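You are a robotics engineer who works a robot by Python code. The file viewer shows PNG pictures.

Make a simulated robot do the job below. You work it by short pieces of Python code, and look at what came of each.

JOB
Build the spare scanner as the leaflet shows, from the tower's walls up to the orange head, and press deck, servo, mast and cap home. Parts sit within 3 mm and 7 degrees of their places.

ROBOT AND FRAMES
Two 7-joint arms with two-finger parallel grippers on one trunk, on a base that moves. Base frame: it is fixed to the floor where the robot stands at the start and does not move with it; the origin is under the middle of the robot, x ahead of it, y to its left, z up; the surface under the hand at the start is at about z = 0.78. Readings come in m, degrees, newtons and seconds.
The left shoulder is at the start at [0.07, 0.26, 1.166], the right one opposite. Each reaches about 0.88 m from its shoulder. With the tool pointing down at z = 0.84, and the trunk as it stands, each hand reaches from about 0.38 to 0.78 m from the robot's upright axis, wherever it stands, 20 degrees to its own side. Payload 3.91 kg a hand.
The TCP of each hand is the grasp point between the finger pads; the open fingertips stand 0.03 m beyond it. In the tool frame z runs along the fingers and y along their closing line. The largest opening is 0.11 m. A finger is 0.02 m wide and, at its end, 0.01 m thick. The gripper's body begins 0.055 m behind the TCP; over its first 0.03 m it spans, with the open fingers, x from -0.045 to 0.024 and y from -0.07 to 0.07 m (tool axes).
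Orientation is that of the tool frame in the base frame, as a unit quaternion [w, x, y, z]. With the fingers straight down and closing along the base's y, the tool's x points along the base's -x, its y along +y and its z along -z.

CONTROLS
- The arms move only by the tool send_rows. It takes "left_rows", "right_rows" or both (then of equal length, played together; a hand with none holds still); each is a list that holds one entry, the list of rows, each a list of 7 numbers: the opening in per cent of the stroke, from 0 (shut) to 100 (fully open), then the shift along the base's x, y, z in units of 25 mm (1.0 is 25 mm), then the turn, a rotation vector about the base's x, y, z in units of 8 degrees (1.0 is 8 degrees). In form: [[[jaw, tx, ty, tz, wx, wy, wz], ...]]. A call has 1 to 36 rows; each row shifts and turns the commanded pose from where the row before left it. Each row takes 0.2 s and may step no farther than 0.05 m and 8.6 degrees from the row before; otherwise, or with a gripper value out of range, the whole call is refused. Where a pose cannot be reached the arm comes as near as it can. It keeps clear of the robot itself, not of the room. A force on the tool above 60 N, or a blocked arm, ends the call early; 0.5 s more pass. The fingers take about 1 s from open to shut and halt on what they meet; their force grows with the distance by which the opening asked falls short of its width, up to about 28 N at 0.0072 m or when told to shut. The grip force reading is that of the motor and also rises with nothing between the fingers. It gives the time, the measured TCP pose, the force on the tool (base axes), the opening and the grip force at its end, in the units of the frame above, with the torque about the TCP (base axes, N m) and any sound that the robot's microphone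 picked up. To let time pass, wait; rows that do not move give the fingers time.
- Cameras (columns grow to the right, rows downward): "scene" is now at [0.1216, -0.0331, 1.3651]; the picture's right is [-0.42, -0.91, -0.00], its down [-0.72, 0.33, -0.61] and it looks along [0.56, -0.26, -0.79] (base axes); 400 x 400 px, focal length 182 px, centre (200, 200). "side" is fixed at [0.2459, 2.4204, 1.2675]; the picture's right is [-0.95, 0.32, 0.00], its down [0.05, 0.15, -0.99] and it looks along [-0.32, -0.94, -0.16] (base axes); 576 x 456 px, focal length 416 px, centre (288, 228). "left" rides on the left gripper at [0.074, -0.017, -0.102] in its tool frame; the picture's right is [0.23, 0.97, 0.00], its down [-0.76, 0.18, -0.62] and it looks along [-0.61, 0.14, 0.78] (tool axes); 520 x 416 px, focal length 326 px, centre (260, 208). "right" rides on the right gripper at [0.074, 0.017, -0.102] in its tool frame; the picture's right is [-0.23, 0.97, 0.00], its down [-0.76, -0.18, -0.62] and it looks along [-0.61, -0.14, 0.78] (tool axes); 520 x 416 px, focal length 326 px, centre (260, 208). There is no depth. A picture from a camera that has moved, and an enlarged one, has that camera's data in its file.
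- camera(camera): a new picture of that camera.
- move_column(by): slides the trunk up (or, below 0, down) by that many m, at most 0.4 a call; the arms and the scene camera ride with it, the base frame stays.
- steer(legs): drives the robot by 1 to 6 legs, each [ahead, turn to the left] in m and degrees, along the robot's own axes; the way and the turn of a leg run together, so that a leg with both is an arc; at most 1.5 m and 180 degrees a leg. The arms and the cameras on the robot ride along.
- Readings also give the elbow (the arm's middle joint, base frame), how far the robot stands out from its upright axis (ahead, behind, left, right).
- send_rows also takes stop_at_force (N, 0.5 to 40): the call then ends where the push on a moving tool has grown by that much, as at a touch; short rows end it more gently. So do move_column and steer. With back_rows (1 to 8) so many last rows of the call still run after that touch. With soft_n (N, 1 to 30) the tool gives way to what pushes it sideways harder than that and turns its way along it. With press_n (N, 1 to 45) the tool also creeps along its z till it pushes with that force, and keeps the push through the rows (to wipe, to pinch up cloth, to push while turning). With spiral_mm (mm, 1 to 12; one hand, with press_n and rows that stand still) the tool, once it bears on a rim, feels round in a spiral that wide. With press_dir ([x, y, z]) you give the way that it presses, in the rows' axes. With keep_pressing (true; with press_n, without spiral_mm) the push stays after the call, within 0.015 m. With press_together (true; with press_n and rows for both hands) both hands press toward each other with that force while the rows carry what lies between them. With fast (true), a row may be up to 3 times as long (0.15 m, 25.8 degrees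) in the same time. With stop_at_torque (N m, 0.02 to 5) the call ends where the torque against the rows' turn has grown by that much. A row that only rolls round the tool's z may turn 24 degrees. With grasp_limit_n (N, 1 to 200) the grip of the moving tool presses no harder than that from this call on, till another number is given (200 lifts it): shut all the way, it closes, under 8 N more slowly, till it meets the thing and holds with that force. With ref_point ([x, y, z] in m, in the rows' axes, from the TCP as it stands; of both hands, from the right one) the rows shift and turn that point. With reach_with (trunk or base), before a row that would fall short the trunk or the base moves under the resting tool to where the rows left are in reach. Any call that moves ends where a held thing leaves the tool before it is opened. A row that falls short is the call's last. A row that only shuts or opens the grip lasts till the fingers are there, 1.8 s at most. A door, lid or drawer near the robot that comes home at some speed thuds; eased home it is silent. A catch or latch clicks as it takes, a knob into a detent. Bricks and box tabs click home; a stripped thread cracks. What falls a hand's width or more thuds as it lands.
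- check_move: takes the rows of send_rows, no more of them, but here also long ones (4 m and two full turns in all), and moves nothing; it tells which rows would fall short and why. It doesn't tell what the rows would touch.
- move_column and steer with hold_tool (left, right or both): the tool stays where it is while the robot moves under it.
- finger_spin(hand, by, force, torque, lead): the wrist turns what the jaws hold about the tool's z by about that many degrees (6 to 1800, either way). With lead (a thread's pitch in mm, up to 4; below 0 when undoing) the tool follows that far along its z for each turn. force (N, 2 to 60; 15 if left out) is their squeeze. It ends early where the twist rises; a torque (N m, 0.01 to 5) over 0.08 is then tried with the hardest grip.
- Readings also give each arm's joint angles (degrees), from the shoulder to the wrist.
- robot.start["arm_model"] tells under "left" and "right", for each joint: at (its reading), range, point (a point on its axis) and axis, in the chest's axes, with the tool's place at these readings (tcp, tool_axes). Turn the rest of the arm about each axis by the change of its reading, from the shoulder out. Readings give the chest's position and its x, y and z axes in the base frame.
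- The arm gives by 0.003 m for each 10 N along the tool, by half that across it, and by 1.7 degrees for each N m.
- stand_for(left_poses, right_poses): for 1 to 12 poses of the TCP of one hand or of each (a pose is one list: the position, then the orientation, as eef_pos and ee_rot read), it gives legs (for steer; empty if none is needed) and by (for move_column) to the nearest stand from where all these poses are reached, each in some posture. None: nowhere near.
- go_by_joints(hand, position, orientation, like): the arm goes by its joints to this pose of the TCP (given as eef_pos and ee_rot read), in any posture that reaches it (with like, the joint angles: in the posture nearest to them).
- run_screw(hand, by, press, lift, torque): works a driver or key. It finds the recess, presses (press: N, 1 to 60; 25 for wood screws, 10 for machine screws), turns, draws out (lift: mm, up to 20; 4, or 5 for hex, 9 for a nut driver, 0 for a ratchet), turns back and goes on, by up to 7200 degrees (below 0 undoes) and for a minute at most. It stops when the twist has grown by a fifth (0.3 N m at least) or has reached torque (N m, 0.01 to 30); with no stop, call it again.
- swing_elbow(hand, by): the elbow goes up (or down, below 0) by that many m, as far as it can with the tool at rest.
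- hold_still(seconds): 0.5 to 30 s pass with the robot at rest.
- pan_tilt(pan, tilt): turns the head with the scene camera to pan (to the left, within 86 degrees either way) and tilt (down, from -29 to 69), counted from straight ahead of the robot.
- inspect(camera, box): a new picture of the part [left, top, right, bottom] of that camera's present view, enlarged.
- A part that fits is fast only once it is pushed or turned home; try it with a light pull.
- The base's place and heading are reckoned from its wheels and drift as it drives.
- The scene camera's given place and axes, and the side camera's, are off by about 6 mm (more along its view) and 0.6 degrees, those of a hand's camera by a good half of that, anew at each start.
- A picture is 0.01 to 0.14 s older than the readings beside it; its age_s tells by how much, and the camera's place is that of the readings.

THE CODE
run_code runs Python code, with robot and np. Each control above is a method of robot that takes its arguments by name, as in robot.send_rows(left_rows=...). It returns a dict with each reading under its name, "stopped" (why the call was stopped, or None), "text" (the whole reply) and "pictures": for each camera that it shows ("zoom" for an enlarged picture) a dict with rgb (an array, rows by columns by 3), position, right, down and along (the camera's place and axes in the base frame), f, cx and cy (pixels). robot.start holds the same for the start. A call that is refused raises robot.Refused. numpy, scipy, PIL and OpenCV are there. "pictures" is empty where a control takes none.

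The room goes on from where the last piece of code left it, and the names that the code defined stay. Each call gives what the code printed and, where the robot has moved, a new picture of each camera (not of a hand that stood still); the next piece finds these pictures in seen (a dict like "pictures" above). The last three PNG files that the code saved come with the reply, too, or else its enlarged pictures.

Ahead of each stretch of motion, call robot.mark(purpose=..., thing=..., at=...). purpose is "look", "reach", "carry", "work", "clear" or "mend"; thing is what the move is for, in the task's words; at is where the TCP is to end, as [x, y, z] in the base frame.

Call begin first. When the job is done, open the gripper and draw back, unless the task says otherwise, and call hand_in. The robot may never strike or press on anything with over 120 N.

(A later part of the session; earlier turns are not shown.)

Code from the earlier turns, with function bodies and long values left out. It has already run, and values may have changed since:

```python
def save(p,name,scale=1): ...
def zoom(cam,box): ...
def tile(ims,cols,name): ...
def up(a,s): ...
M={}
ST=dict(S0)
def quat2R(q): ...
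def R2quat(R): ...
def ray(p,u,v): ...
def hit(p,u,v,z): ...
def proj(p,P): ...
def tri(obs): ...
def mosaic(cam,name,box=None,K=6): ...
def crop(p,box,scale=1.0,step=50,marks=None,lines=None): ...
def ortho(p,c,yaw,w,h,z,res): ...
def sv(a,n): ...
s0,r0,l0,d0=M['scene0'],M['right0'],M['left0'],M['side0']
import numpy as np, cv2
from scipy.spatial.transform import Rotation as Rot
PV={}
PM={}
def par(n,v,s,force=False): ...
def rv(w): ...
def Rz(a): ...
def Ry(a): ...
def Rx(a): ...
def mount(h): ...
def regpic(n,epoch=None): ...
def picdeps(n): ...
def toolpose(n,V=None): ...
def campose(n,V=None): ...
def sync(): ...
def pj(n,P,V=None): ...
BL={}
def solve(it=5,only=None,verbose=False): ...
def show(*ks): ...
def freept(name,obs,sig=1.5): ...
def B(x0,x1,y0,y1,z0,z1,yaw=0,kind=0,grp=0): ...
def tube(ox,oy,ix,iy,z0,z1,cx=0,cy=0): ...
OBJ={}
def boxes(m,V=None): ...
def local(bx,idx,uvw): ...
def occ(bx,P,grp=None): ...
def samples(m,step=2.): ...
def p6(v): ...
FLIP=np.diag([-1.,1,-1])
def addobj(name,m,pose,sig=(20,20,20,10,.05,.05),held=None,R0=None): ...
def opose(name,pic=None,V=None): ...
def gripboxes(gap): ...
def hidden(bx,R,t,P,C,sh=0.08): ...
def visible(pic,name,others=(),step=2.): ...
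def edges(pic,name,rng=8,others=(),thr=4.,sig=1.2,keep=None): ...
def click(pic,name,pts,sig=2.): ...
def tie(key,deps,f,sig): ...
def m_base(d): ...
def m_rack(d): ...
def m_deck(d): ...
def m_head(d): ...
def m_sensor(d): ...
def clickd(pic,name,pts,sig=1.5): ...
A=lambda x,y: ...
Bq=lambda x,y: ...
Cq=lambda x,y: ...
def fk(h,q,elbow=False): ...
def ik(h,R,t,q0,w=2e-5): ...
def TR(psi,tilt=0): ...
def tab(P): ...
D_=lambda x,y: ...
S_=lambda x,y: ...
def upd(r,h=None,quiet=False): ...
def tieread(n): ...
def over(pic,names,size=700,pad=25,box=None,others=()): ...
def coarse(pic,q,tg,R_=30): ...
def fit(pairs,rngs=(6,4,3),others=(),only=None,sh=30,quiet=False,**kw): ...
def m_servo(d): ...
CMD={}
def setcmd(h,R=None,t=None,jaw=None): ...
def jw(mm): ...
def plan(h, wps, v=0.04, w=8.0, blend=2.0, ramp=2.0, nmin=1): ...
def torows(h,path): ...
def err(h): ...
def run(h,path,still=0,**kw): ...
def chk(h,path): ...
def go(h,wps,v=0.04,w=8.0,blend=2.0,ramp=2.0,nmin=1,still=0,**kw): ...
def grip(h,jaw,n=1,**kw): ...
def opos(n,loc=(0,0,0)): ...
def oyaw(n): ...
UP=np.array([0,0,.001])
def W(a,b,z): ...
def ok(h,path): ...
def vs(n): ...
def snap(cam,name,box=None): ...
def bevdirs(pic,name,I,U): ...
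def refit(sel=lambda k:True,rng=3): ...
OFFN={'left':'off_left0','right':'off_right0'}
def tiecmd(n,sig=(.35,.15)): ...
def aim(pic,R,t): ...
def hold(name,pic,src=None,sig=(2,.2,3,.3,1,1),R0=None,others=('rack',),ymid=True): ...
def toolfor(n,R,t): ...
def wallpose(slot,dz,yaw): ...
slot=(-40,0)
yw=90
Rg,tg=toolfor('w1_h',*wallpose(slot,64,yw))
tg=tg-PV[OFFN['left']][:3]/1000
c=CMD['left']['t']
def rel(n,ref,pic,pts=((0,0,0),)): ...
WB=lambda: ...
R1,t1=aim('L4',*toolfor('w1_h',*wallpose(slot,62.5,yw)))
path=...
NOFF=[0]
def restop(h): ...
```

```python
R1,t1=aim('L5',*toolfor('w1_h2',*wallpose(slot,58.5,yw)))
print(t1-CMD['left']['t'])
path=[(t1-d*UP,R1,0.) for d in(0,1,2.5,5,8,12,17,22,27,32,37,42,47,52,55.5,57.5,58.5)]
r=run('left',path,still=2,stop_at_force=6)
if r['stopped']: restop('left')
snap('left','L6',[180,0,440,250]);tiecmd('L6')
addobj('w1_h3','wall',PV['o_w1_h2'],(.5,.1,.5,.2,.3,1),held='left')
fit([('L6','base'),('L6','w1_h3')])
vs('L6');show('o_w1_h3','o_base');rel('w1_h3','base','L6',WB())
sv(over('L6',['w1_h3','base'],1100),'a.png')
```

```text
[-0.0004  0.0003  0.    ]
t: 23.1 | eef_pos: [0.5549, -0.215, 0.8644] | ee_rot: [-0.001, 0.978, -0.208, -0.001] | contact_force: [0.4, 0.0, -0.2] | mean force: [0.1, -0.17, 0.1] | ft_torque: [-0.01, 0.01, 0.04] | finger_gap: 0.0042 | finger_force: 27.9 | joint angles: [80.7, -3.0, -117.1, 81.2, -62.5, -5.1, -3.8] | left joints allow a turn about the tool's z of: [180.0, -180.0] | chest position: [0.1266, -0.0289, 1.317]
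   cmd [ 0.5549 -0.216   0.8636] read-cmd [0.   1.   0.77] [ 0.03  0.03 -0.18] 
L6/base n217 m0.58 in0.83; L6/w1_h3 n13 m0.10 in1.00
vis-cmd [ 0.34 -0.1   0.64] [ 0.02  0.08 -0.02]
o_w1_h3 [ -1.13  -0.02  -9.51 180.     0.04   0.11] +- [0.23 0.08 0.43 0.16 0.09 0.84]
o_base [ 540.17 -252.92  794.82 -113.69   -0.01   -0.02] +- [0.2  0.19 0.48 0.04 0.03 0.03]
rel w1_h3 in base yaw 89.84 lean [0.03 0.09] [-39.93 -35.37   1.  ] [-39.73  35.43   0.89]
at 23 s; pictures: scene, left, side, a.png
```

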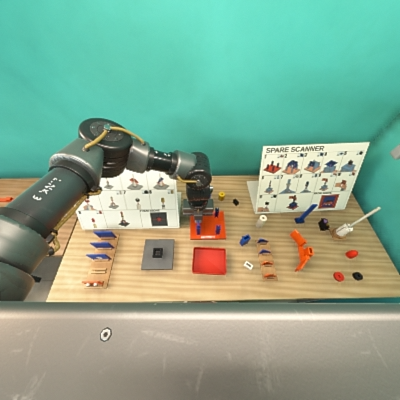

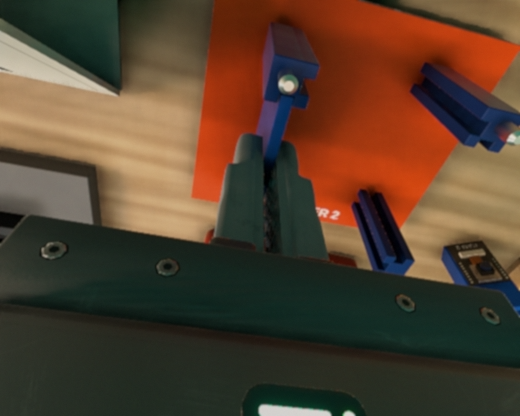

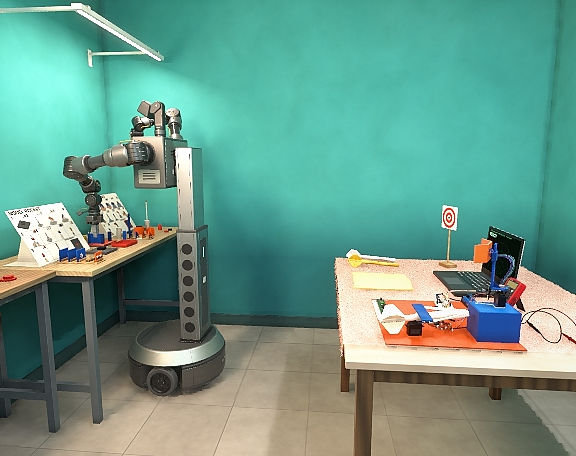

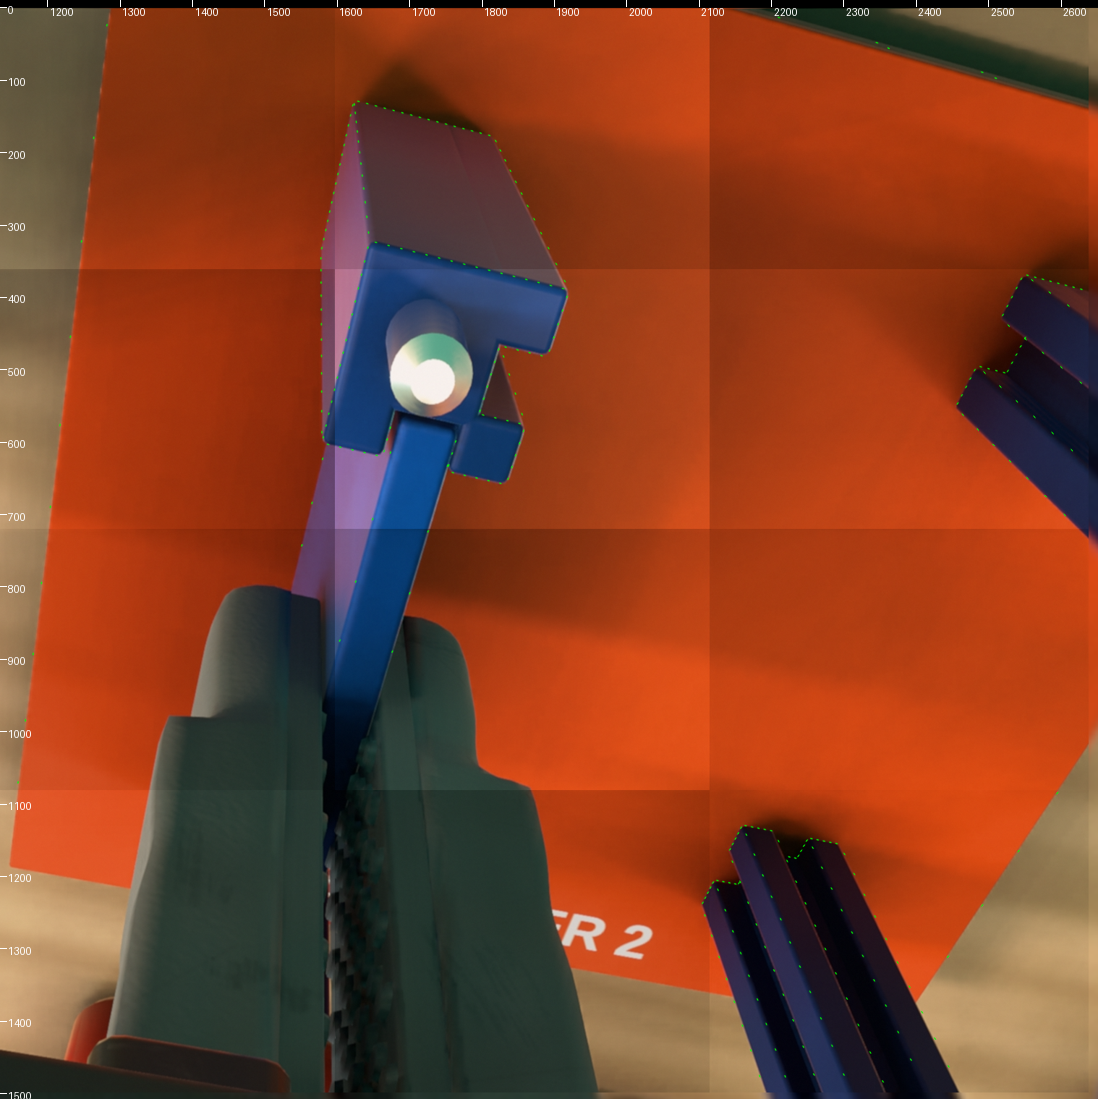

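```python
def fl(v): return list(map(float,v))
RACKOFF=np.array([0,.3,-.9])/1000
def next_wall(name,depth=20,dz=0.0,pic=None):
    c=CMD['left']['t']-dz*UP;psi=oyaw(name)+180
    zo=(PV[OFFN['left']][2]-PV['off_left0'][2])*UP
    g=opos(name,(0,0,30-depth))-RACKOFF-zo
    robot.mark(purpose='clear',thing='wall in its grooves',at=fl(c+50*UP))
    run('left',[(c,CMD['left']['R'],0.)]*(dz>0)+[(c,CMD['left']['R'],jw(18))])
    dpsi=Rot.from_matrix(TR(psi)@CMD['left']['R'].T).as_rotvec(degrees=True)
    mid=W(-0.2,min(0.53,(tab(g)[1]+tab(c)[1])/2),0.925)
    path=plan('left',[(c+55*UP,None,jw(20)),(mid,dpsi/2,None),(g+55*UP,TR(psi),None),(g,None,jw(17))],v=0.04,blend=1.3)
    if not ok('left',path): return
    robot.mark(purpose='reach',thing='wall with the ring' if name=='w2' else 'next plain wall',at=fl(g))
    run('left',path+[(g,TR(psi),0.)],still=1)
    snap('left',pic,[60,0,440,260]);tiecmd(pic)
next_wall('w3',dz=1.0,pic='L7')
fit([('L7',n) for n in('w2','w4')],others=['rack','w3'],sh=40);vs('L7')
hold('w3','L7')
sv(over('L7',['w3_h','w2','w4'],900,others=['rack']),'a.png')
```

```text
t: 23.7 | eef_pos: [0.5566, -0.2162, 0.8638] | ee_rot: [-0.001, 0.978, -0.208, -0.001] | contact_force: [-0.8, 0.2, -0.1] | ft_torque: [-0.02, -0.04, 0.04] | finger_gap: 0.0177 | finger_force: 0.0 | joint angles: [80.6, -3.0, -117.2, 81.2, -62.3, -5.2, -4.0] | left joints allow a turn about the tool's z of: [180.0, -180.0] | chest position: [0.1267, -0.0289, 1.317]
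   cmd [ 0.5549 -0.216   0.8626] read-cmd [ 1.7  -0.2   1.17] [ 0.03  0.03 -0.18] 
t: 28.4 | eef_pos: [0.6217, 0.1693, 0.8535] | ee_rot: [0.001, -0.549, 0.836, -0.001] | contact_force: [0.4, -0.1, 0.1] | mean force: [-0.4, -0.09, -0.04] | ft_torque: [-0.02, 0.04, 0.05] | finger_gap: 0.004 | finger_force: 27.8 | joint angles: [79.3, 56.7, -122.6, 114.0, -52.9, -21.2, -126.9] | left joints allow a turn about the tool's z of: [50.0, -300.0] | chest position: [0.1257, -0.0274, 1.3156]
   cmd [0.6212 0.169  0.8546] read-cmd [ 0.53  0.34 -1.06] [-0.03 -0.16  0.26] 
L7/w2 n30 m0.28 in0.93; L7/w4 n55 m0.50 in0.80
vis-cmd [-0.1  -0.44 -0.65] [-0.07 -0.08  0.19]
L7/w3_h n43 m0.51 in0.95
o_w3_h [  0.84   0.17  -9.16 180.34   0.2    0.07] +- [0.19 0.1  0.47 0.13 0.07 0.11]
at 28 s; pictures: scene, left, side, a.png
```

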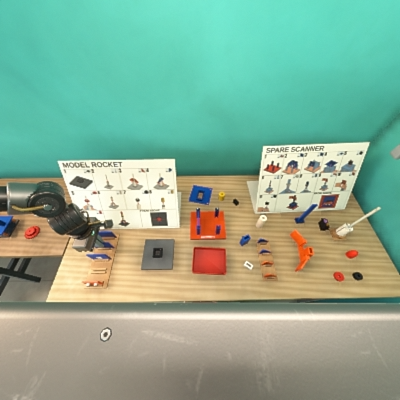

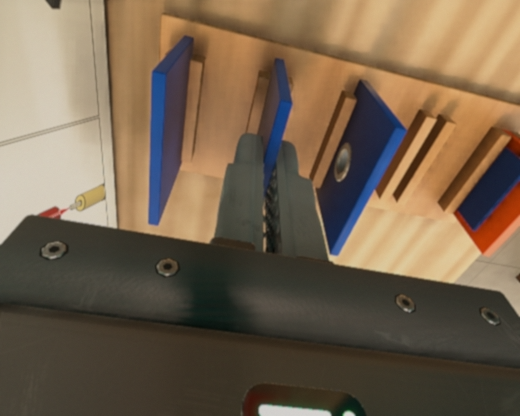

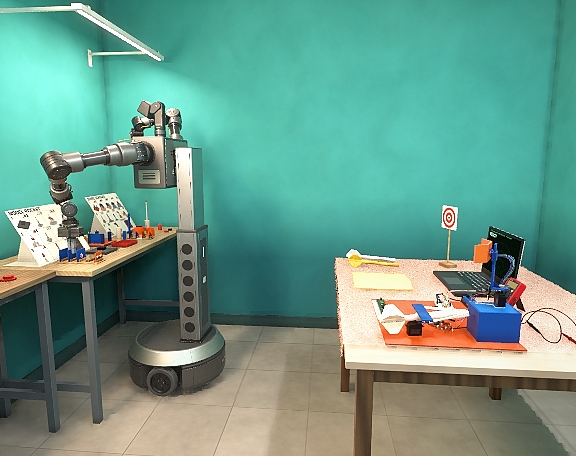

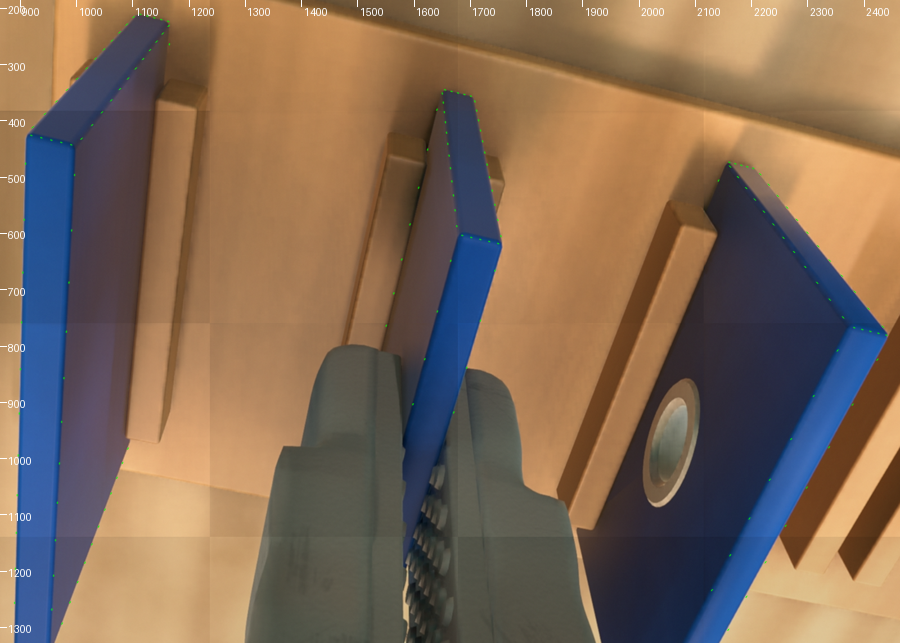

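```python
nobot=lambda P:~((P[:,2]<-46)&(abs(P[:,0])<33))
for k in BL:
    if k[0]=='e' and OBJ[k[1]]['m']=='wall' and k[2] not in('L4','L5','L6'): BL[k]['keep']=nobot
refit(lambda k:OBJ[k[1]]['m']=='wall');show('o_w3_h','o_w1_h','dim_wall')
addobj('wallL','wall',[*(opos('base',(-40,0,59))*1000),oyaw('base')+90])
PLACED=['wallL']
def carry_wall(n,slot,yw,pic):
    Rg,tg=toolfor(n,*wallpose(slot,63,yw))
    Rg=TR(oyaw('base')+180+yw);tg=wallpose(slot,63,yw)[1]-Rg@FLIP@PV['o_'+n][:3]/1000
    tg=tg-PV[OFFN['left']][:3]/1000-0.4*UP;c=CMD['left']['t']
    pre=tg+24*UP
    path=plan('left',[(c+(78 if yw else 40)*UP,None,None),(W(-0.16,(tab(c)[1]+tab(tg)[1])/2,0.95),[0,0,yw*.55],None),(pre,Rg,None),(tg,None,None)],v=0.036,blend=1.2)
    if ok('left',path):
        robot.mark(purpose='carry',thing=('wall with the ring' if n=='w2_h' else 'plain wall')+', into its grooves',at=fl(tg-63*UP))
        run('left',path,still=1)
        snap('left',pic,[90,0,440,270]);tiecmd(pic)
        fit([(pic,'base'),(pic,n)],others=PLACED)
        vs(pic);show('o_'+n,'o_base');rel(n,'base',pic,WB())
        sv(over(pic,[n,'base'],1200,others=PLACED),'a.png')
slot=(0,40);yw=0
carry_wall('w3_h',slot,yw,'L8')
```

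```text
o_w3_h [  0.83   0.03  -9.16 180.     0.05   0.12] +- [0.19 0.11 0.47 0.18 0.09 0.11]
o_w1_h [ -1.01   0.05  -9.63 180.04   0.02   0.17] +- [0.19 0.08 0.45 0.1  0.06 0.09]
dim_wall [70.48  4.96 59.21] +- [0.13 0.06 0.18]
t: 32.3 | eef_pos: [0.5764, -0.2693, 0.9267] | ee_rot: [0.001, -0.549, 0.836, 0.0] | contact_force: [0.4, 0.0, 0.9] | ft_torque: [-0.03, 0.01, -0.03] | finger_gap: 0.004 | finger_force: 28.1 | joint angles: [85.7, -8.5, -112.1, 71.0, -68.3, 2.8, -97.9] | left joints allow a turn about the tool's z of: [90.0, -280.0] | chest position: [0.1251, -0.0277, 1.3184]
   cmd [ 0.5764 -0.2699  0.9261] read-cmd [-0.02  0.58  0.61] [ 0.06 -0.1   0.28] 
L8/base n325 m0.56 in0.78; L8/w3_h n43 m0.60 in0.95
vis-cmd [-0.15  0.23  0.68] [ 0.03 -0.01  0.22]
o_w3_h [  0.74   0.04  -9.06 180.03   0.07   0.12] +- [0.18 0.08 0.46 0.1  0.06 0.09]
o_base [ 540.42 -252.89  795.02 -113.68   -0.01   -0.03] +- [0.18 0.18 0.44 0.04 0.03 0.03]
rel w3_h in base yaw 0.23 lean [-0.09  0.11] [-35.11  39.34  63.43] [35.69 39.63 63.55]
at 32 s; pictures: scene, left, side, a.png
```

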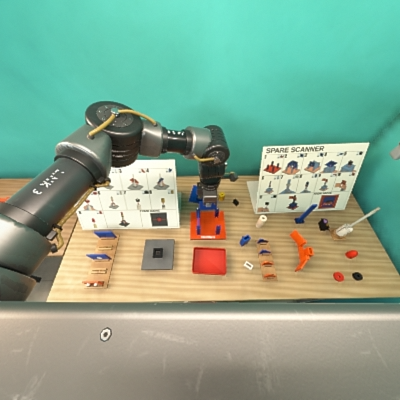

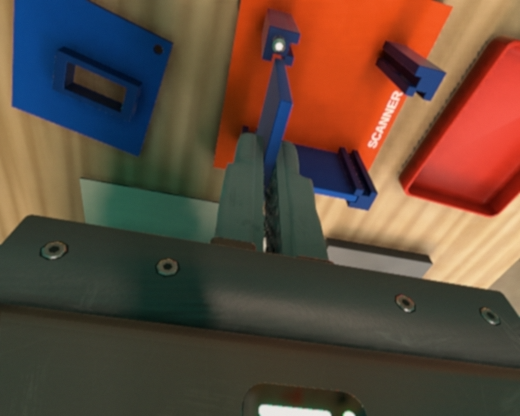

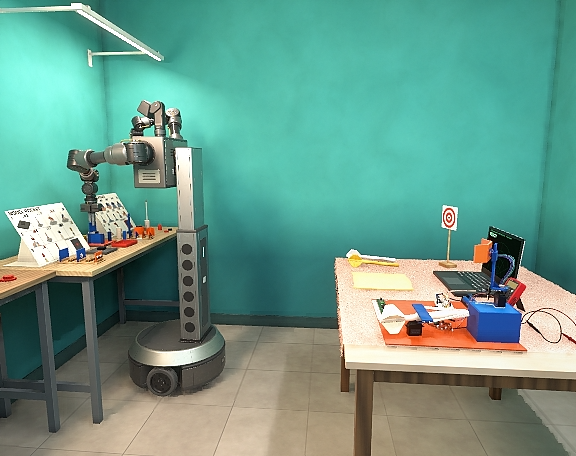

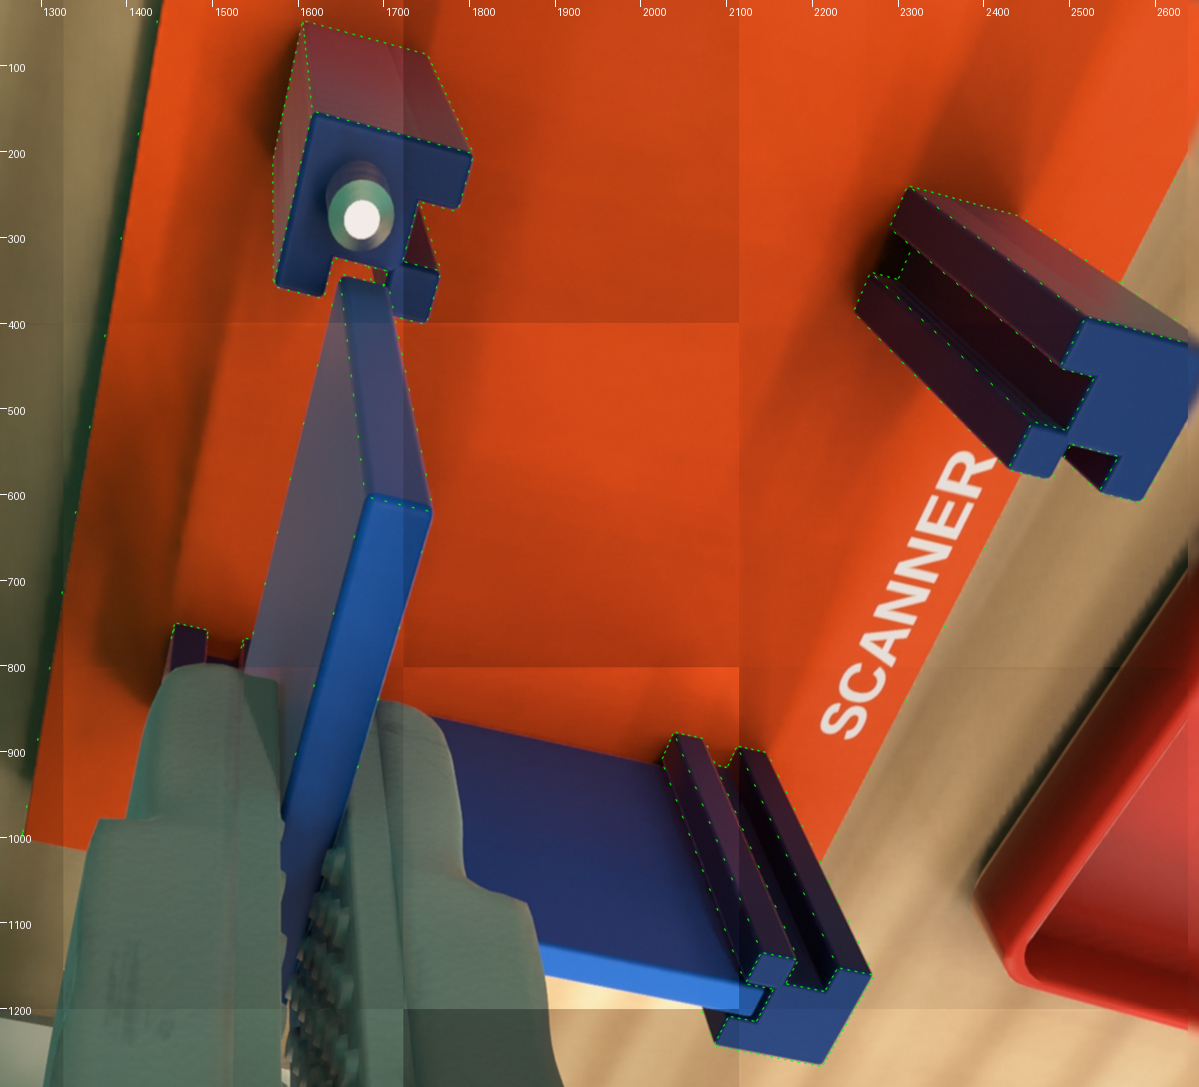

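```python
def insert_wall(n,slot,yw,pic):
    R1,t1=aim(pic,*toolfor(n,*wallpose(slot,62.5,yw)))
    path=[(t1-d*UP,R1,0.) for d in(0,.7,1.7,3,4.7,7,10.5,15,20,25,30,35,40,45,50,55,59,61.5,62.5)]
    r=run('left',path,stop_at_force=6)
    if r['stopped']: restop('left')
    return not r['stopped']
fit([('L8','deck')],others=['base'],quiet=True)
good=insert_wall('w3_h',slot,yw,'L8')
snap('left','L9',[180,0,440,250]);tiecmd('L9')
fit([('L9','base')],others=PLACED+['w3_h']);vs('L9');rel('w3_h','base','L9',WB())
sv(over('L9',['w3_h','base'],800,others=PLACED),'a.png')
```

```text
t: 36.4 | eef_pos: [0.5779, -0.2688, 0.8631] | ee_rot: [0.0, -0.545, 0.839, 0.001] | contact_force: [-0.6, 0.3, 2.0] | ft_torque: [-0.01, 0.05, 0.04] | finger_gap: 0.004 | finger_force: 28.4 | joint angles: [79.1, -10.8, -116.9, 62.4, -63.1, 1.5, -103.1] | left joints allow a turn about the tool's z of: [90.0, -290.0] | chest position: [0.1247, -0.028, 1.3184]
   cmd [ 0.5769 -0.2699  0.8624] read-cmd [1.02 1.05 0.69] [ 0.02  0.13 -0.07] 
L9/base n179 m0.39 in0.79
vis-cmd [-0.02  0.18  0.68] [-0.04  0.06 -0.08]
rel w3_h in base yaw -0.29 lean [-0.1  0.1] [-35.27  40.12  -0.26] [35.53 39.77 -0.14]
at 36 s; pictures: scene, left, side, a.png
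```

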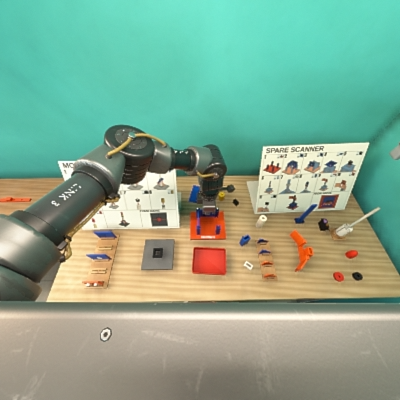

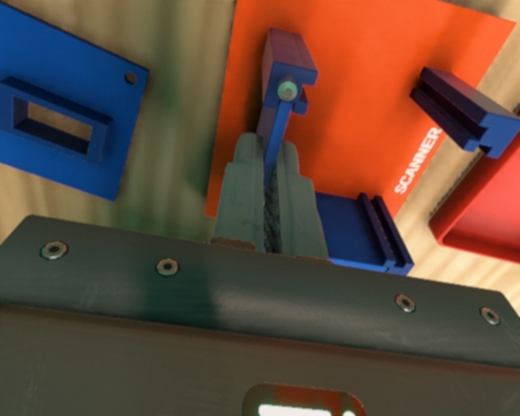

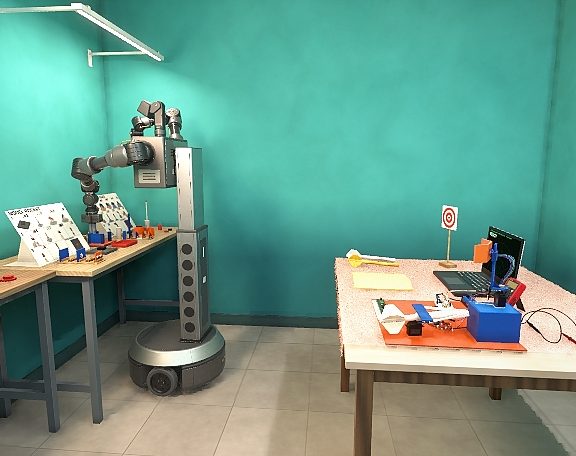

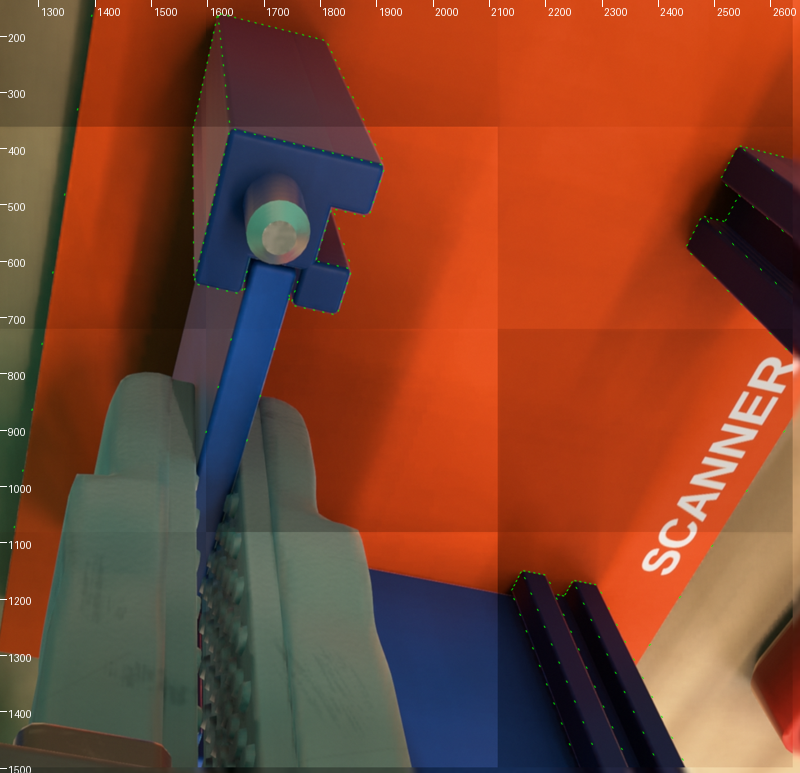

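```python
def hold(name,pic,src=None,sig=(2,.2,3,.3,1,1),R0=None,others=('rack',),ymid=True,keep=None):
    src=src or name;h=M[pic]['cam'];Rt,tt=toolpose(pic);R,t=opose(src,pic)
    Rt=Rt@(FLIP if R0 is None else R0);Rl=Rt.T@R;n=name+'_h'
    addobj(n,OBJ[src]['m'],[*(Rt.T@(t-tt)*1000),np.degrees(np.arctan2(Rl[1,0],Rl[0,0]))],sig,held=h,R0=R0)
    if ymid: PM['o_'+n][1]=0
    PM['o_'+n][3]=round(PV['o_'+n][3]/90)*90
    tie('z_'+n,['o_'+n,'o_'+src,'pic_'+pic],lambda V:(opose(n,pic,V)[1][2]-opose(src,pic,V)[1][2])*1000,.1)
    fit([(pic,n)],others=others,keep=keep);show('o_'+n)
def aimobj(pic,n,R,t,pt,k=0.5):
    # commanded pose that puts point pt of the held part where it has to be; a share k of the arm's turn error is taken out
    Rv,tv=toolpose(pic);c=M[pic]['cmd'];Rt,tt=toolfor(n,R,t)
    e=Rot.from_matrix(Rv@c['R'].T).as_rotvec(degrees=True);Rc=rv(-k*e)@Rt
    Ro,to=opose(n,pic);pt=np.array(pt)/1000;Pn=Ro@pt+to;Pg=R@pt+t
    return Rc,c['t']+Pg-(tv+Rc@c['R'].T@(Pn-tv))
def insert_wall(n,slot,yw,pic):
    R1,t1=aimobj(pic,n,*wallpose(slot,62.5,yw),(0,0,-59))
    path=[(t1-d*UP,R1,0.) for d in(0,.7,1.7,3,4.7,7,10.5,15,20,25,30,35,40,45,50,55,59,61.5,62.5)]
    r=run('left',path,stop_at_force=6)
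    if r['stopped']: restop('left')
    return not r['stopped']
def next_wall(name,depth=20,pic=None):
    c=CMD['left']['t'];psi=oyaw(name)+180
    zo=(PV[OFFN['left']][2]-PV['off_left0'][2])*UP
    g=opos(name,(0,0,30-depth))+0.9*UP-zo
    robot.mark(purpose='clear',thing='wall in its grooves',at=fl(c+50*UP))
    run('left',[(c,CMD['left']['R'],jw(18))])
    dpsi=Rot.from_matrix(TR(psi)@CMD['left']['R'].T).as_rotvec(degrees=True)
    mid=W(-0.17,min(0.53,(tab(g)[1]+tab(c)[1])/2),0.93)
    path=plan('left',[(c+58*UP,None,jw(20)),(mid,dpsi/2,None),(g+55*UP,TR(psi),None),(g,None,jw(17))],v=0.04,blend=1.3)
    assert ok('left',path)
    robot.mark(purpose='reach',thing='wall with the ring' if name=='w2' else 'next plain wall',at=fl(g))
    run('left',path+[(g,TR(psi),0.)],still=1)
    snap('left',pic,[60,0,520,260]);tiecmd(pic)
addobj('wallB','wall',[*(opos('base',(0,40,59))*1000),oyaw('base')]);PLACED.append('wallB')
next_wall('w4',pic='L10')
fit([('L10','w2')],others=['rack','w4'],sh=40,keep=nobot);vs('L10')
hold('w4','L10',keep=nobot)
sv(over('L10',['w4_h','w2'],700,others=['rack']),'b.png')
assert 0.003<ST['left_finger_gap']<0.0055
slot=(40,0);yw=90
carry_wall('w4_h',slot,yw,'L11')
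```

```text
t: 37.3 | eef_pos: [0.5774, -0.2686, 0.864] | ee_rot: [0.0, -0.545, 0.839, 0.001] | contact_force: [0.2, 0.7, 0.6] | mean force: [-0.07, 0.07, 0.71] | ft_torque: [0.0, -0.06, 0.03] | finger_gap: 0.0177 | finger_force: 0.0 | joint angles: [79.1, -10.7, -116.9, 62.5, -63.0, 1.5, -103.1] | left joints allow a turn about the tool's z of: [90.0, -290.0] | chest position: [0.1247, -0.0281, 1.3184]
   cmd [ 0.5769 -0.2699  0.8624] read-cmd [0.52 1.25 1.59] [ 0.02  0.13 -0.07] 
t: 42.0 | eef_pos: [0.6632, 0.1527, 0.8557] | ee_rot: [-0.001, -0.547, 0.837, -0.001] | contact_force: [-0.2, 0.4, -0.1] | mean force: [-0.12, -0.03, -0.62] | ft_torque: [-0.01, 0.02, 0.01] | finger_gap: 0.0036 | finger_force: 28.3 | joint angles: [80.6, 53.4, -121.2, 106.0, -53.5, -15.3, -129.8] | left joints allow a turn about the tool's z of: [40.0, -310.0] | chest position: [0.125, -0.028, 1.3183]
   cmd [0.6625 0.1513 0.8551] read-cmd [0.71 1.37 0.62] [-0.16  0.03 -0.02] 
L10/w2 n44 m0.44 in0.75
vis-cmd [0.34 1.6  0.65] [-0.12  0.06 -0.05]
L10/w4_h n36 m0.18 in0.92
o_w4_h [  -1.12   -0.07  -10.84 -179.99    0.1    -0.01] +- [0.18 0.1  0.48 0.17 0.09 0.11]
t: 46.4 | eef_pos: [0.5234, -0.2887, 0.9255] | ee_rot: [0.001, 0.979, -0.206, 0.0] | contact_force: [-0.5, -0.5, -0.3] | ft_torque: [0.04, 0.0, 0.01] | finger_gap: 0.0036 | finger_force: 27.8 | joint angles: [85.5, -13.3, -112.0, 74.0, -68.6, 1.3, -0.5] | left joints allow a turn about the tool's z of: [190.0, -180.0] | chest position: [0.1252, -0.0282, 1.3162]
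   cmd [ 0.5231 -0.2895  0.9272] read-cmd [ 0.3   0.76 -1.71] [-0.11  0.02 -0.07] 
L11/base n249 m0.70 in0.77; L11/w4_h n41 m0.34 in0.90
vis-cmd [ 0.38  0.51 -0.76] [-0.13 -0.06 -0.01]
o_w4_h [  -1.15   -0.09  -10.76 -180.02    0.11   -0.02] +- [0.18 0.08 0.47 0.1  0.06 0.09]
o_base [ 540.4  -252.88  795.11 -113.7    -0.01   -0.03] +- [0.16 0.16 0.42 0.03 0.03 0.03]
rel w4_h in base yaw 89.97 lean [-0.21 -0.06] [ 39.95 -35.1   61.43] [39.98 35.7  61.51]
at 46 s; pictures: scene, left, side, b.png, a.png
```

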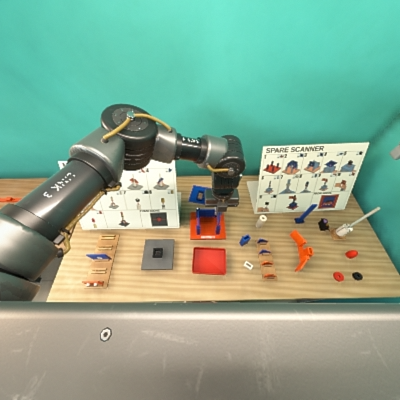

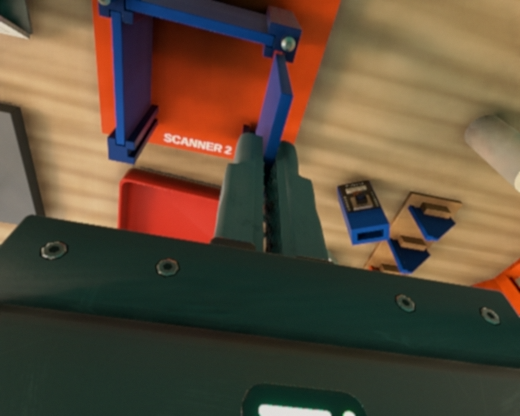

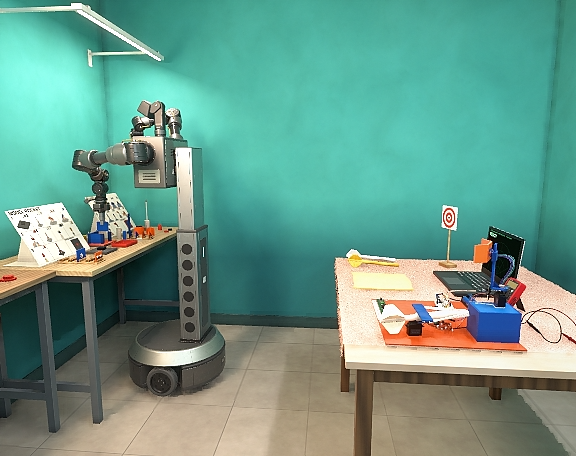

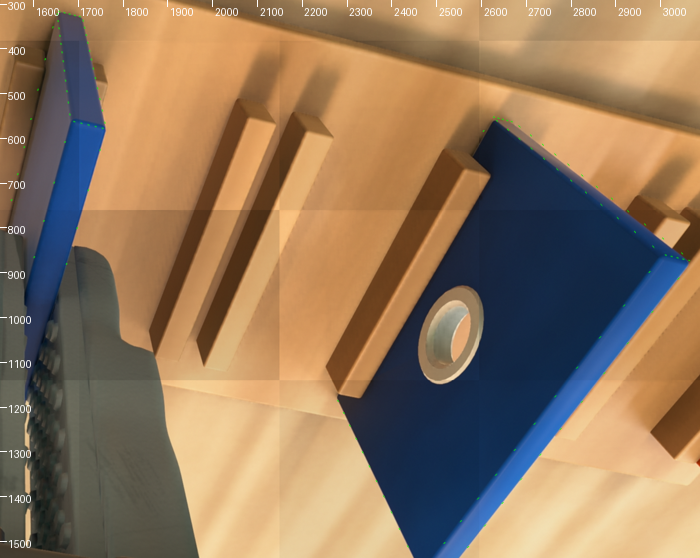

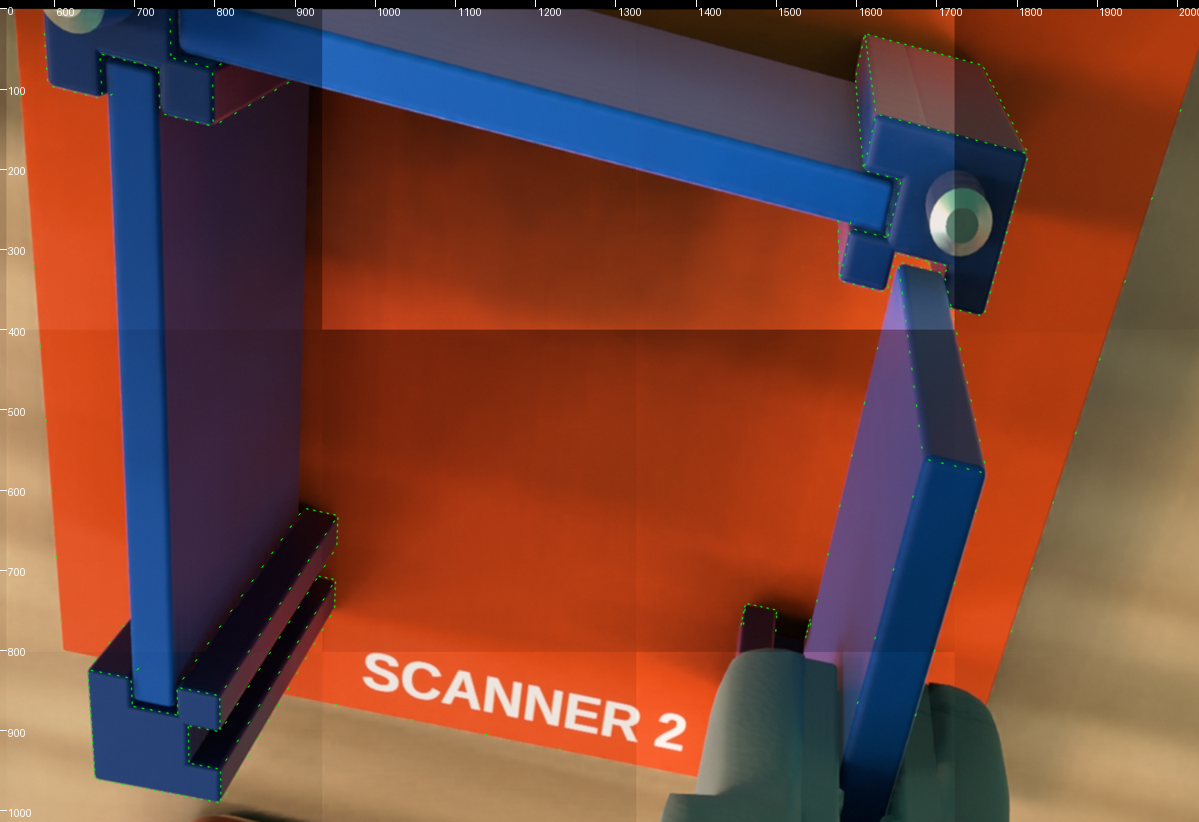

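```python
def insert_wall(n,slot,yw,pic):
    R,t=opose(n,pic);z0=min(62.5,(t[2]-opos('base')[2])*1000-PV['dim_wall'][2])
    R1,t1=aimobj(pic,n,*wallpose(slot,z0,yw),(0,0,-59))
    path=[(t1-d*UP,R1,0.) for d in(0,.5,1.5,3,4.7,7,10.5,15,20,25,30,35,40,45,50,z0-7.5,z0-3.5,z0-1,z0)]
    r=run('left',path,stop_at_force=6)
    if r['stopped']: restop('left')
    return not r['stopped']
fit([('L11','sleeve')],quiet=True)
good=insert_wall('w4_h',slot,yw,'L11')
snap('left','L12',[90,0,350,210]);tiecmd('L12')
fit([('L12','base')],others=PLACED+['w4_h']);vs('L12');rel('w4_h','base','L12',WB())
sv(over('L12',['w4_h','base'],800,others=PLACED),'a.png')
```

```text
t: 51.0 | eef_pos: [0.5243, -0.288, 0.8655] | ee_rot: [-0.002, 0.979, -0.206, 0.001] | contact_force: [-0.3, -1.0, 0.6] | ft_torque: [-0.07, 0.06, 0.04] | finger_gap: 0.0036 | finger_force: 28.4 | joint angles: [79.0, -15.3, -116.7, 65.9, -64.3, -0.5, -5.2] | left joints allow a turn about the tool's z of: [180.0, -190.0] | chest position: [0.1254, -0.028, 1.3162]
   cmd [ 0.5227 -0.2896  0.8656] read-cmd [ 1.6   1.56 -0.13] [ 0.02 -0.13 -0.08] 
L12/base n147 m0.63 in0.73
vis-cmd [0.71 0.77 0.53] [-0.02 -0.1  -0.03]
rel w4_h in base yaw 89.96 lean [ 0.08 -0.01] [ 39.48 -35.23   1.21] [39.54 35.57  1.23]
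at 51 s; pictures: scene, left, side, a.png
```

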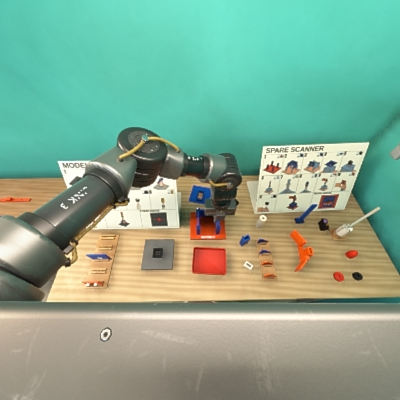

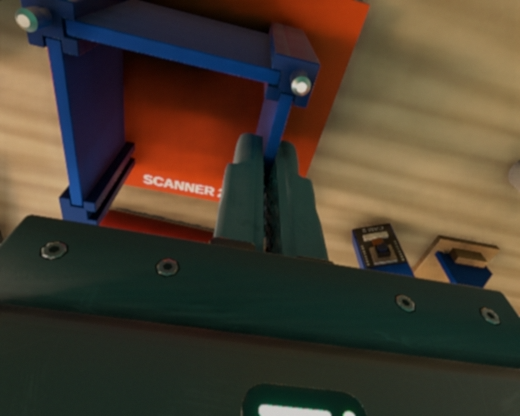

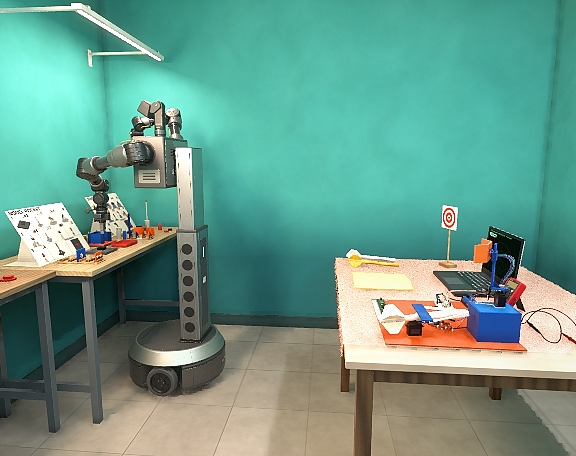

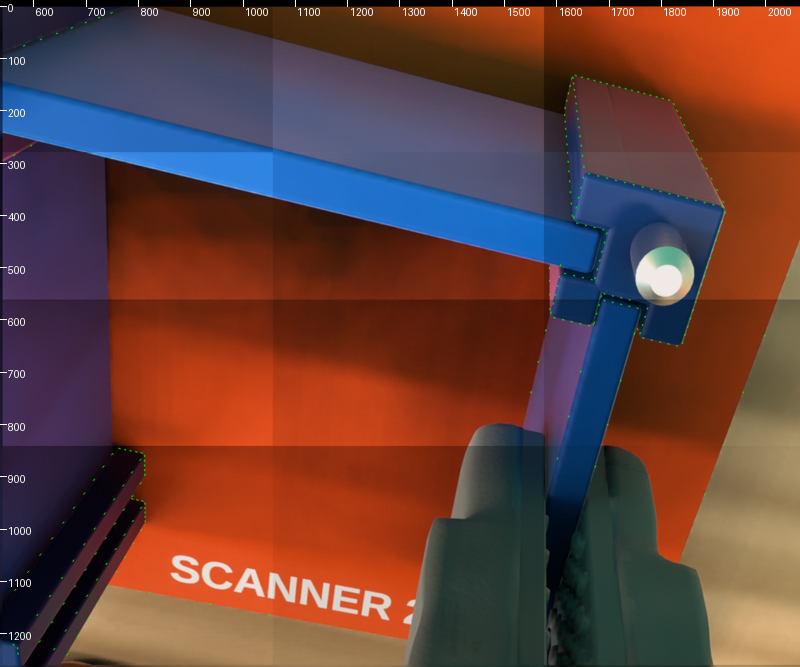

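```python
addobj('wallR','wall',[*(opos('base',(40,0,59))*1000),oyaw('base')+90]);PLACED.append('wallR')
next_wall('w2',depth=18,pic='L13')
fit([('L13','sensor')],others=['rack','w2'],sh=40,keep=lambda P:P[:,2]>-34);vs('L13')
hold('w2','L13',keep=nobot)
sv(over('L13',['w2_h','sensor'],700,others=['rack']),'b.png')
assert 0.003<ST['left_finger_gap']<0.0055
slot=(0,-40);yw=0
carry_wall('w2_h',slot,yw,'L14')
```

```text
t: 52.0 | eef_pos: [0.5241, -0.2879, 0.8657] | ee_rot: [-0.002, 0.979, -0.206, 0.001] | contact_force: [0.2, -0.2, 0.3] | mean force: [-0.13, -0.54, 0.23] | ft_torque: [0.01, -0.02, 0.0] | finger_gap: 0.0178 | finger_force: 0.1 | joint angles: [78.9, -15.2, -116.7, 66.0, -64.2, -0.6, -5.2] | left joints allow a turn about the tool's z of: [180.0, -190.0] | chest position: [0.1254, -0.028, 1.3162]
   cmd [ 0.5227 -0.2896  0.8656] read-cmd [1.4  1.66 0.07] [ 0.02 -0.13 -0.08] 
t: 57.3 | eef_pos: [0.5812, 0.1896, 0.8572] | ee_rot: [0.0, -0.547, 0.837, -0.002] | contact_force: [-0.5, 0.2, 0.4] | mean force: [-0.06, 0.32, 0.16] | ft_torque: [0.01, 0.01, 0.0] | finger_gap: 0.0038 | finger_force: 27.9 | joint angles: [77.6, 61.0, -123.4, 121.3, -52.6, -26.7, -125.8] | left joints allow a turn about the tool's z of: [40.0, -300.0] | chest position: [0.1252, -0.0268, 1.3171]
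   cmd [0.5802 0.1873 0.8572] read-cmd [1.04 2.3  0.02] [-0.19 -0.13 -0.03] 
L13/sensor n40 m0.29 in0.95
vis-cmd [0.77 1.62 0.09] [-0.16 -0.04  0.  ]
L13/w2_h n34 m0.33 in0.97
o_w2_h [  -1.87   -0.05  -12.3  -180.     -0.04    0.07] +- [0.2  0.1  0.46 0.19 0.09 0.15]
t: 61.2 | eef_pos: [0.5043, -0.235, 0.9294] | ee_rot: [0.0, -0.547, 0.837, -0.002] | contact_force: [0.0, -1.2, 0.1] | ft_torque: [-0.01, 0.0, 0.0] | finger_gap: 0.0038 | finger_force: 28.1 | joint angles: [86.5, -6.6, -111.6, 91.2, -68.7, -4.0, -81.1] | left joints allow a turn about the tool's z of: [110.0, -250.0] | chest position: [0.1254, -0.0267, 1.3172]
   cmd [ 0.5041 -0.2356  0.9288] read-cmd [0.15 0.6  0.59] [-0.19 -0.13  0.02] 
L14/base n198 m0.75 in0.80; L14/w2_h n41 m0.37 in0.95
vis-cmd [0.76 0.02 0.84] [-0.18 -0.05  0.05]
o_w2_h [  -1.88   -0.03  -12.27 -179.94    0.02    0.03] +- [0.17 0.08 0.46 0.1  0.06 0.11]
o_base [ 540.37 -252.75  795.11 -113.7    -0.02   -0.03] +- [0.14 0.14 0.4  0.03 0.03 0.03]
rel w2_h in base yaw 0.12 lean [-0.17 -0.06] [-34.77 -39.25  63.17] [ 36.03 -39.1   63.37]
at 61 s; pictures: scene, left, side, b.png, a.png
```

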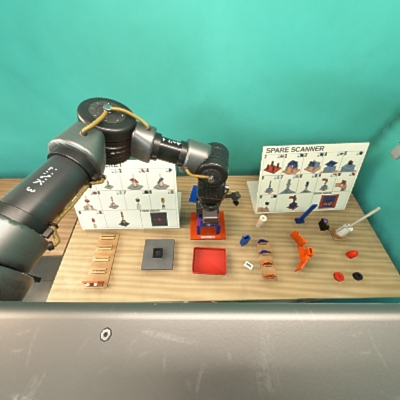

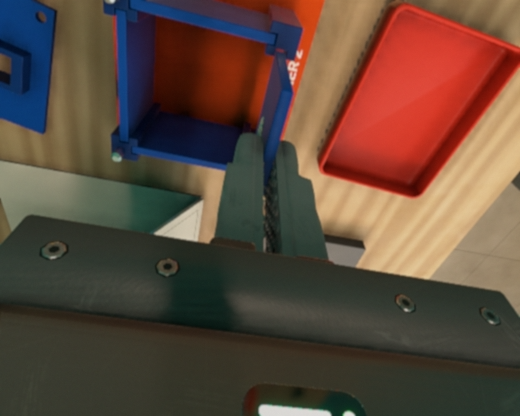

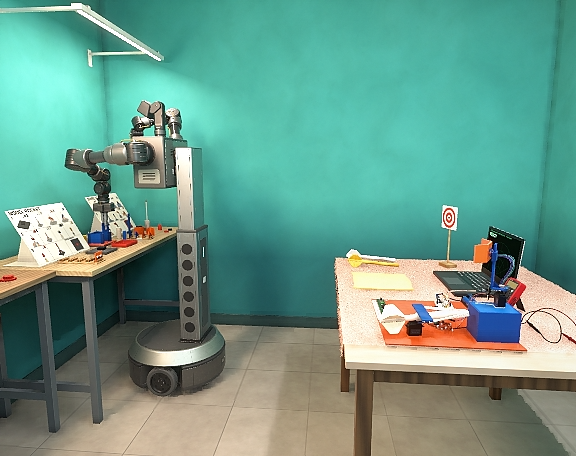

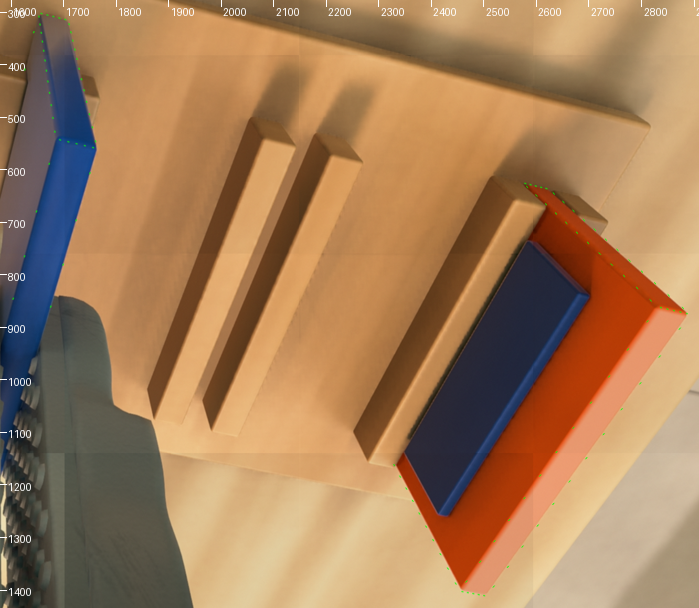

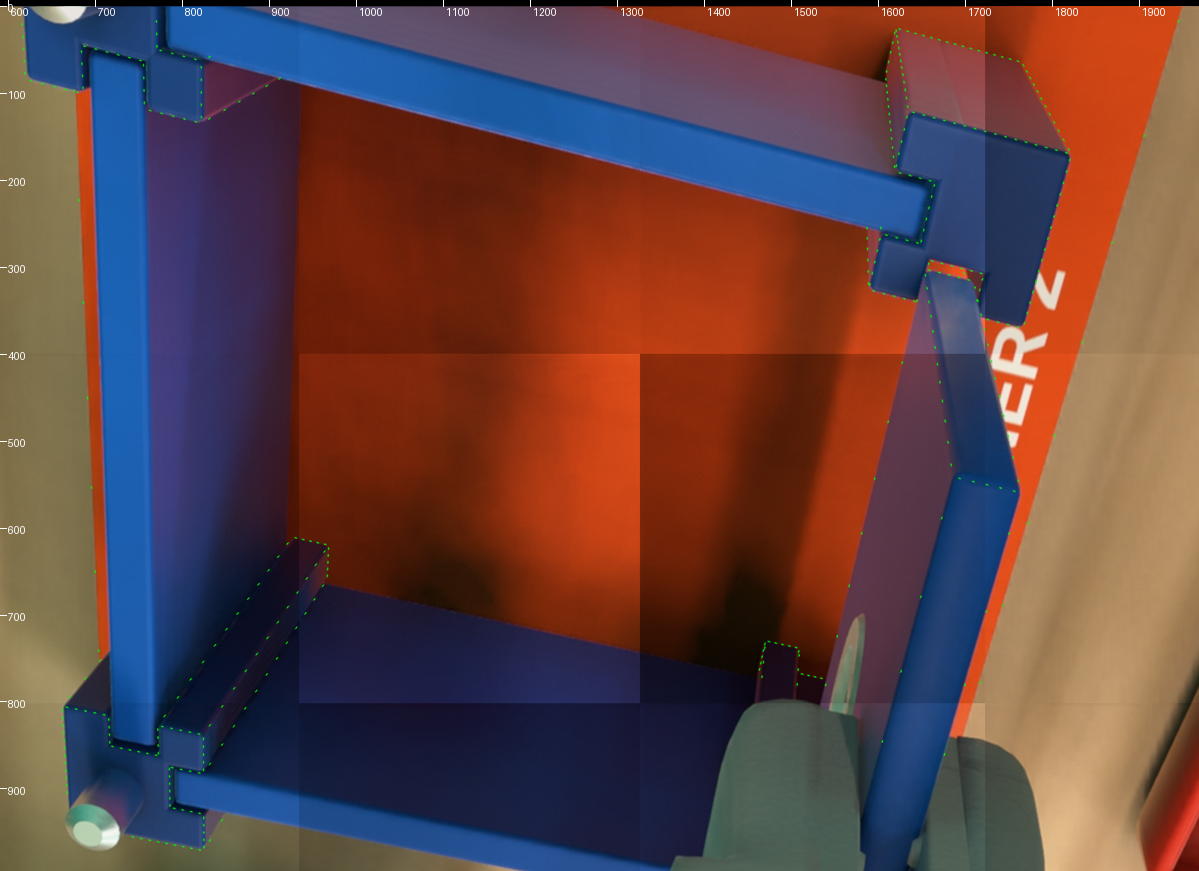

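```python
good=insert_wall('w2_h',slot,yw,'L14')
snap('left','L15',[90,0,350,210]);tiecmd('L15')
fit([('L15','base')],others=PLACED+['w2_h']);vs('L15');rel('w2_h','base','L15',WB())
sv(over('L15',['w2_h','base'],800,others=PLACED),'a.png')
# pin tops
Rb,tb=opose('base')
for o in([(M['L5'],1689.6,272),(M['L4'],1678.4,257.6),(M['L14'],587+87/0.858,833/0.858),(r0,2941,888),(s0,1180,1041.5)],):
    X,e=tri(o[:2]+o[3:]);print(Rb.T@(X-tb)*1000,e)
```

```text
t: 65.2 | eef_pos: [0.5042, -0.2349, 0.8665] | ee_rot: [0.0, -0.547, 0.837, -0.002] | contact_force: [0.9, -1.4, 3.9] | ft_torque: [-0.12, 0.05, -0.05] | finger_gap: 0.0038 | finger_force: 27.9 | joint angles: [79.9, -7.9, -116.3, 84.1, -64.1, -7.6, -86.2] | left joints allow a turn about the tool's z of: [100.0, -260.0] | chest position: [0.1249, -0.0273, 1.3172]
   cmd [ 0.5036 -0.2348  0.8655] read-cmd [ 0.59 -0.1   0.96] [-0.3  -0.12  0.12] 
L15/base n106 m0.65 in0.73
vis-cmd [0.77 0.24 1.3 ] [-0.23 -0.03  0.11]
rel w2_h in base yaw 0.07 lean [-0.13 -0.03] [-35.61 -40.14   0.41] [ 35.19 -40.05   0.56]
[-41.8769  41.7412  69.7712] [array([-0.7,  1.4]), array([-1.4,  0.7]), array([-0.6,  1.7]), array([0.2, 0.3])]
at 65 s; pictures: scene, left, side, a.png
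```

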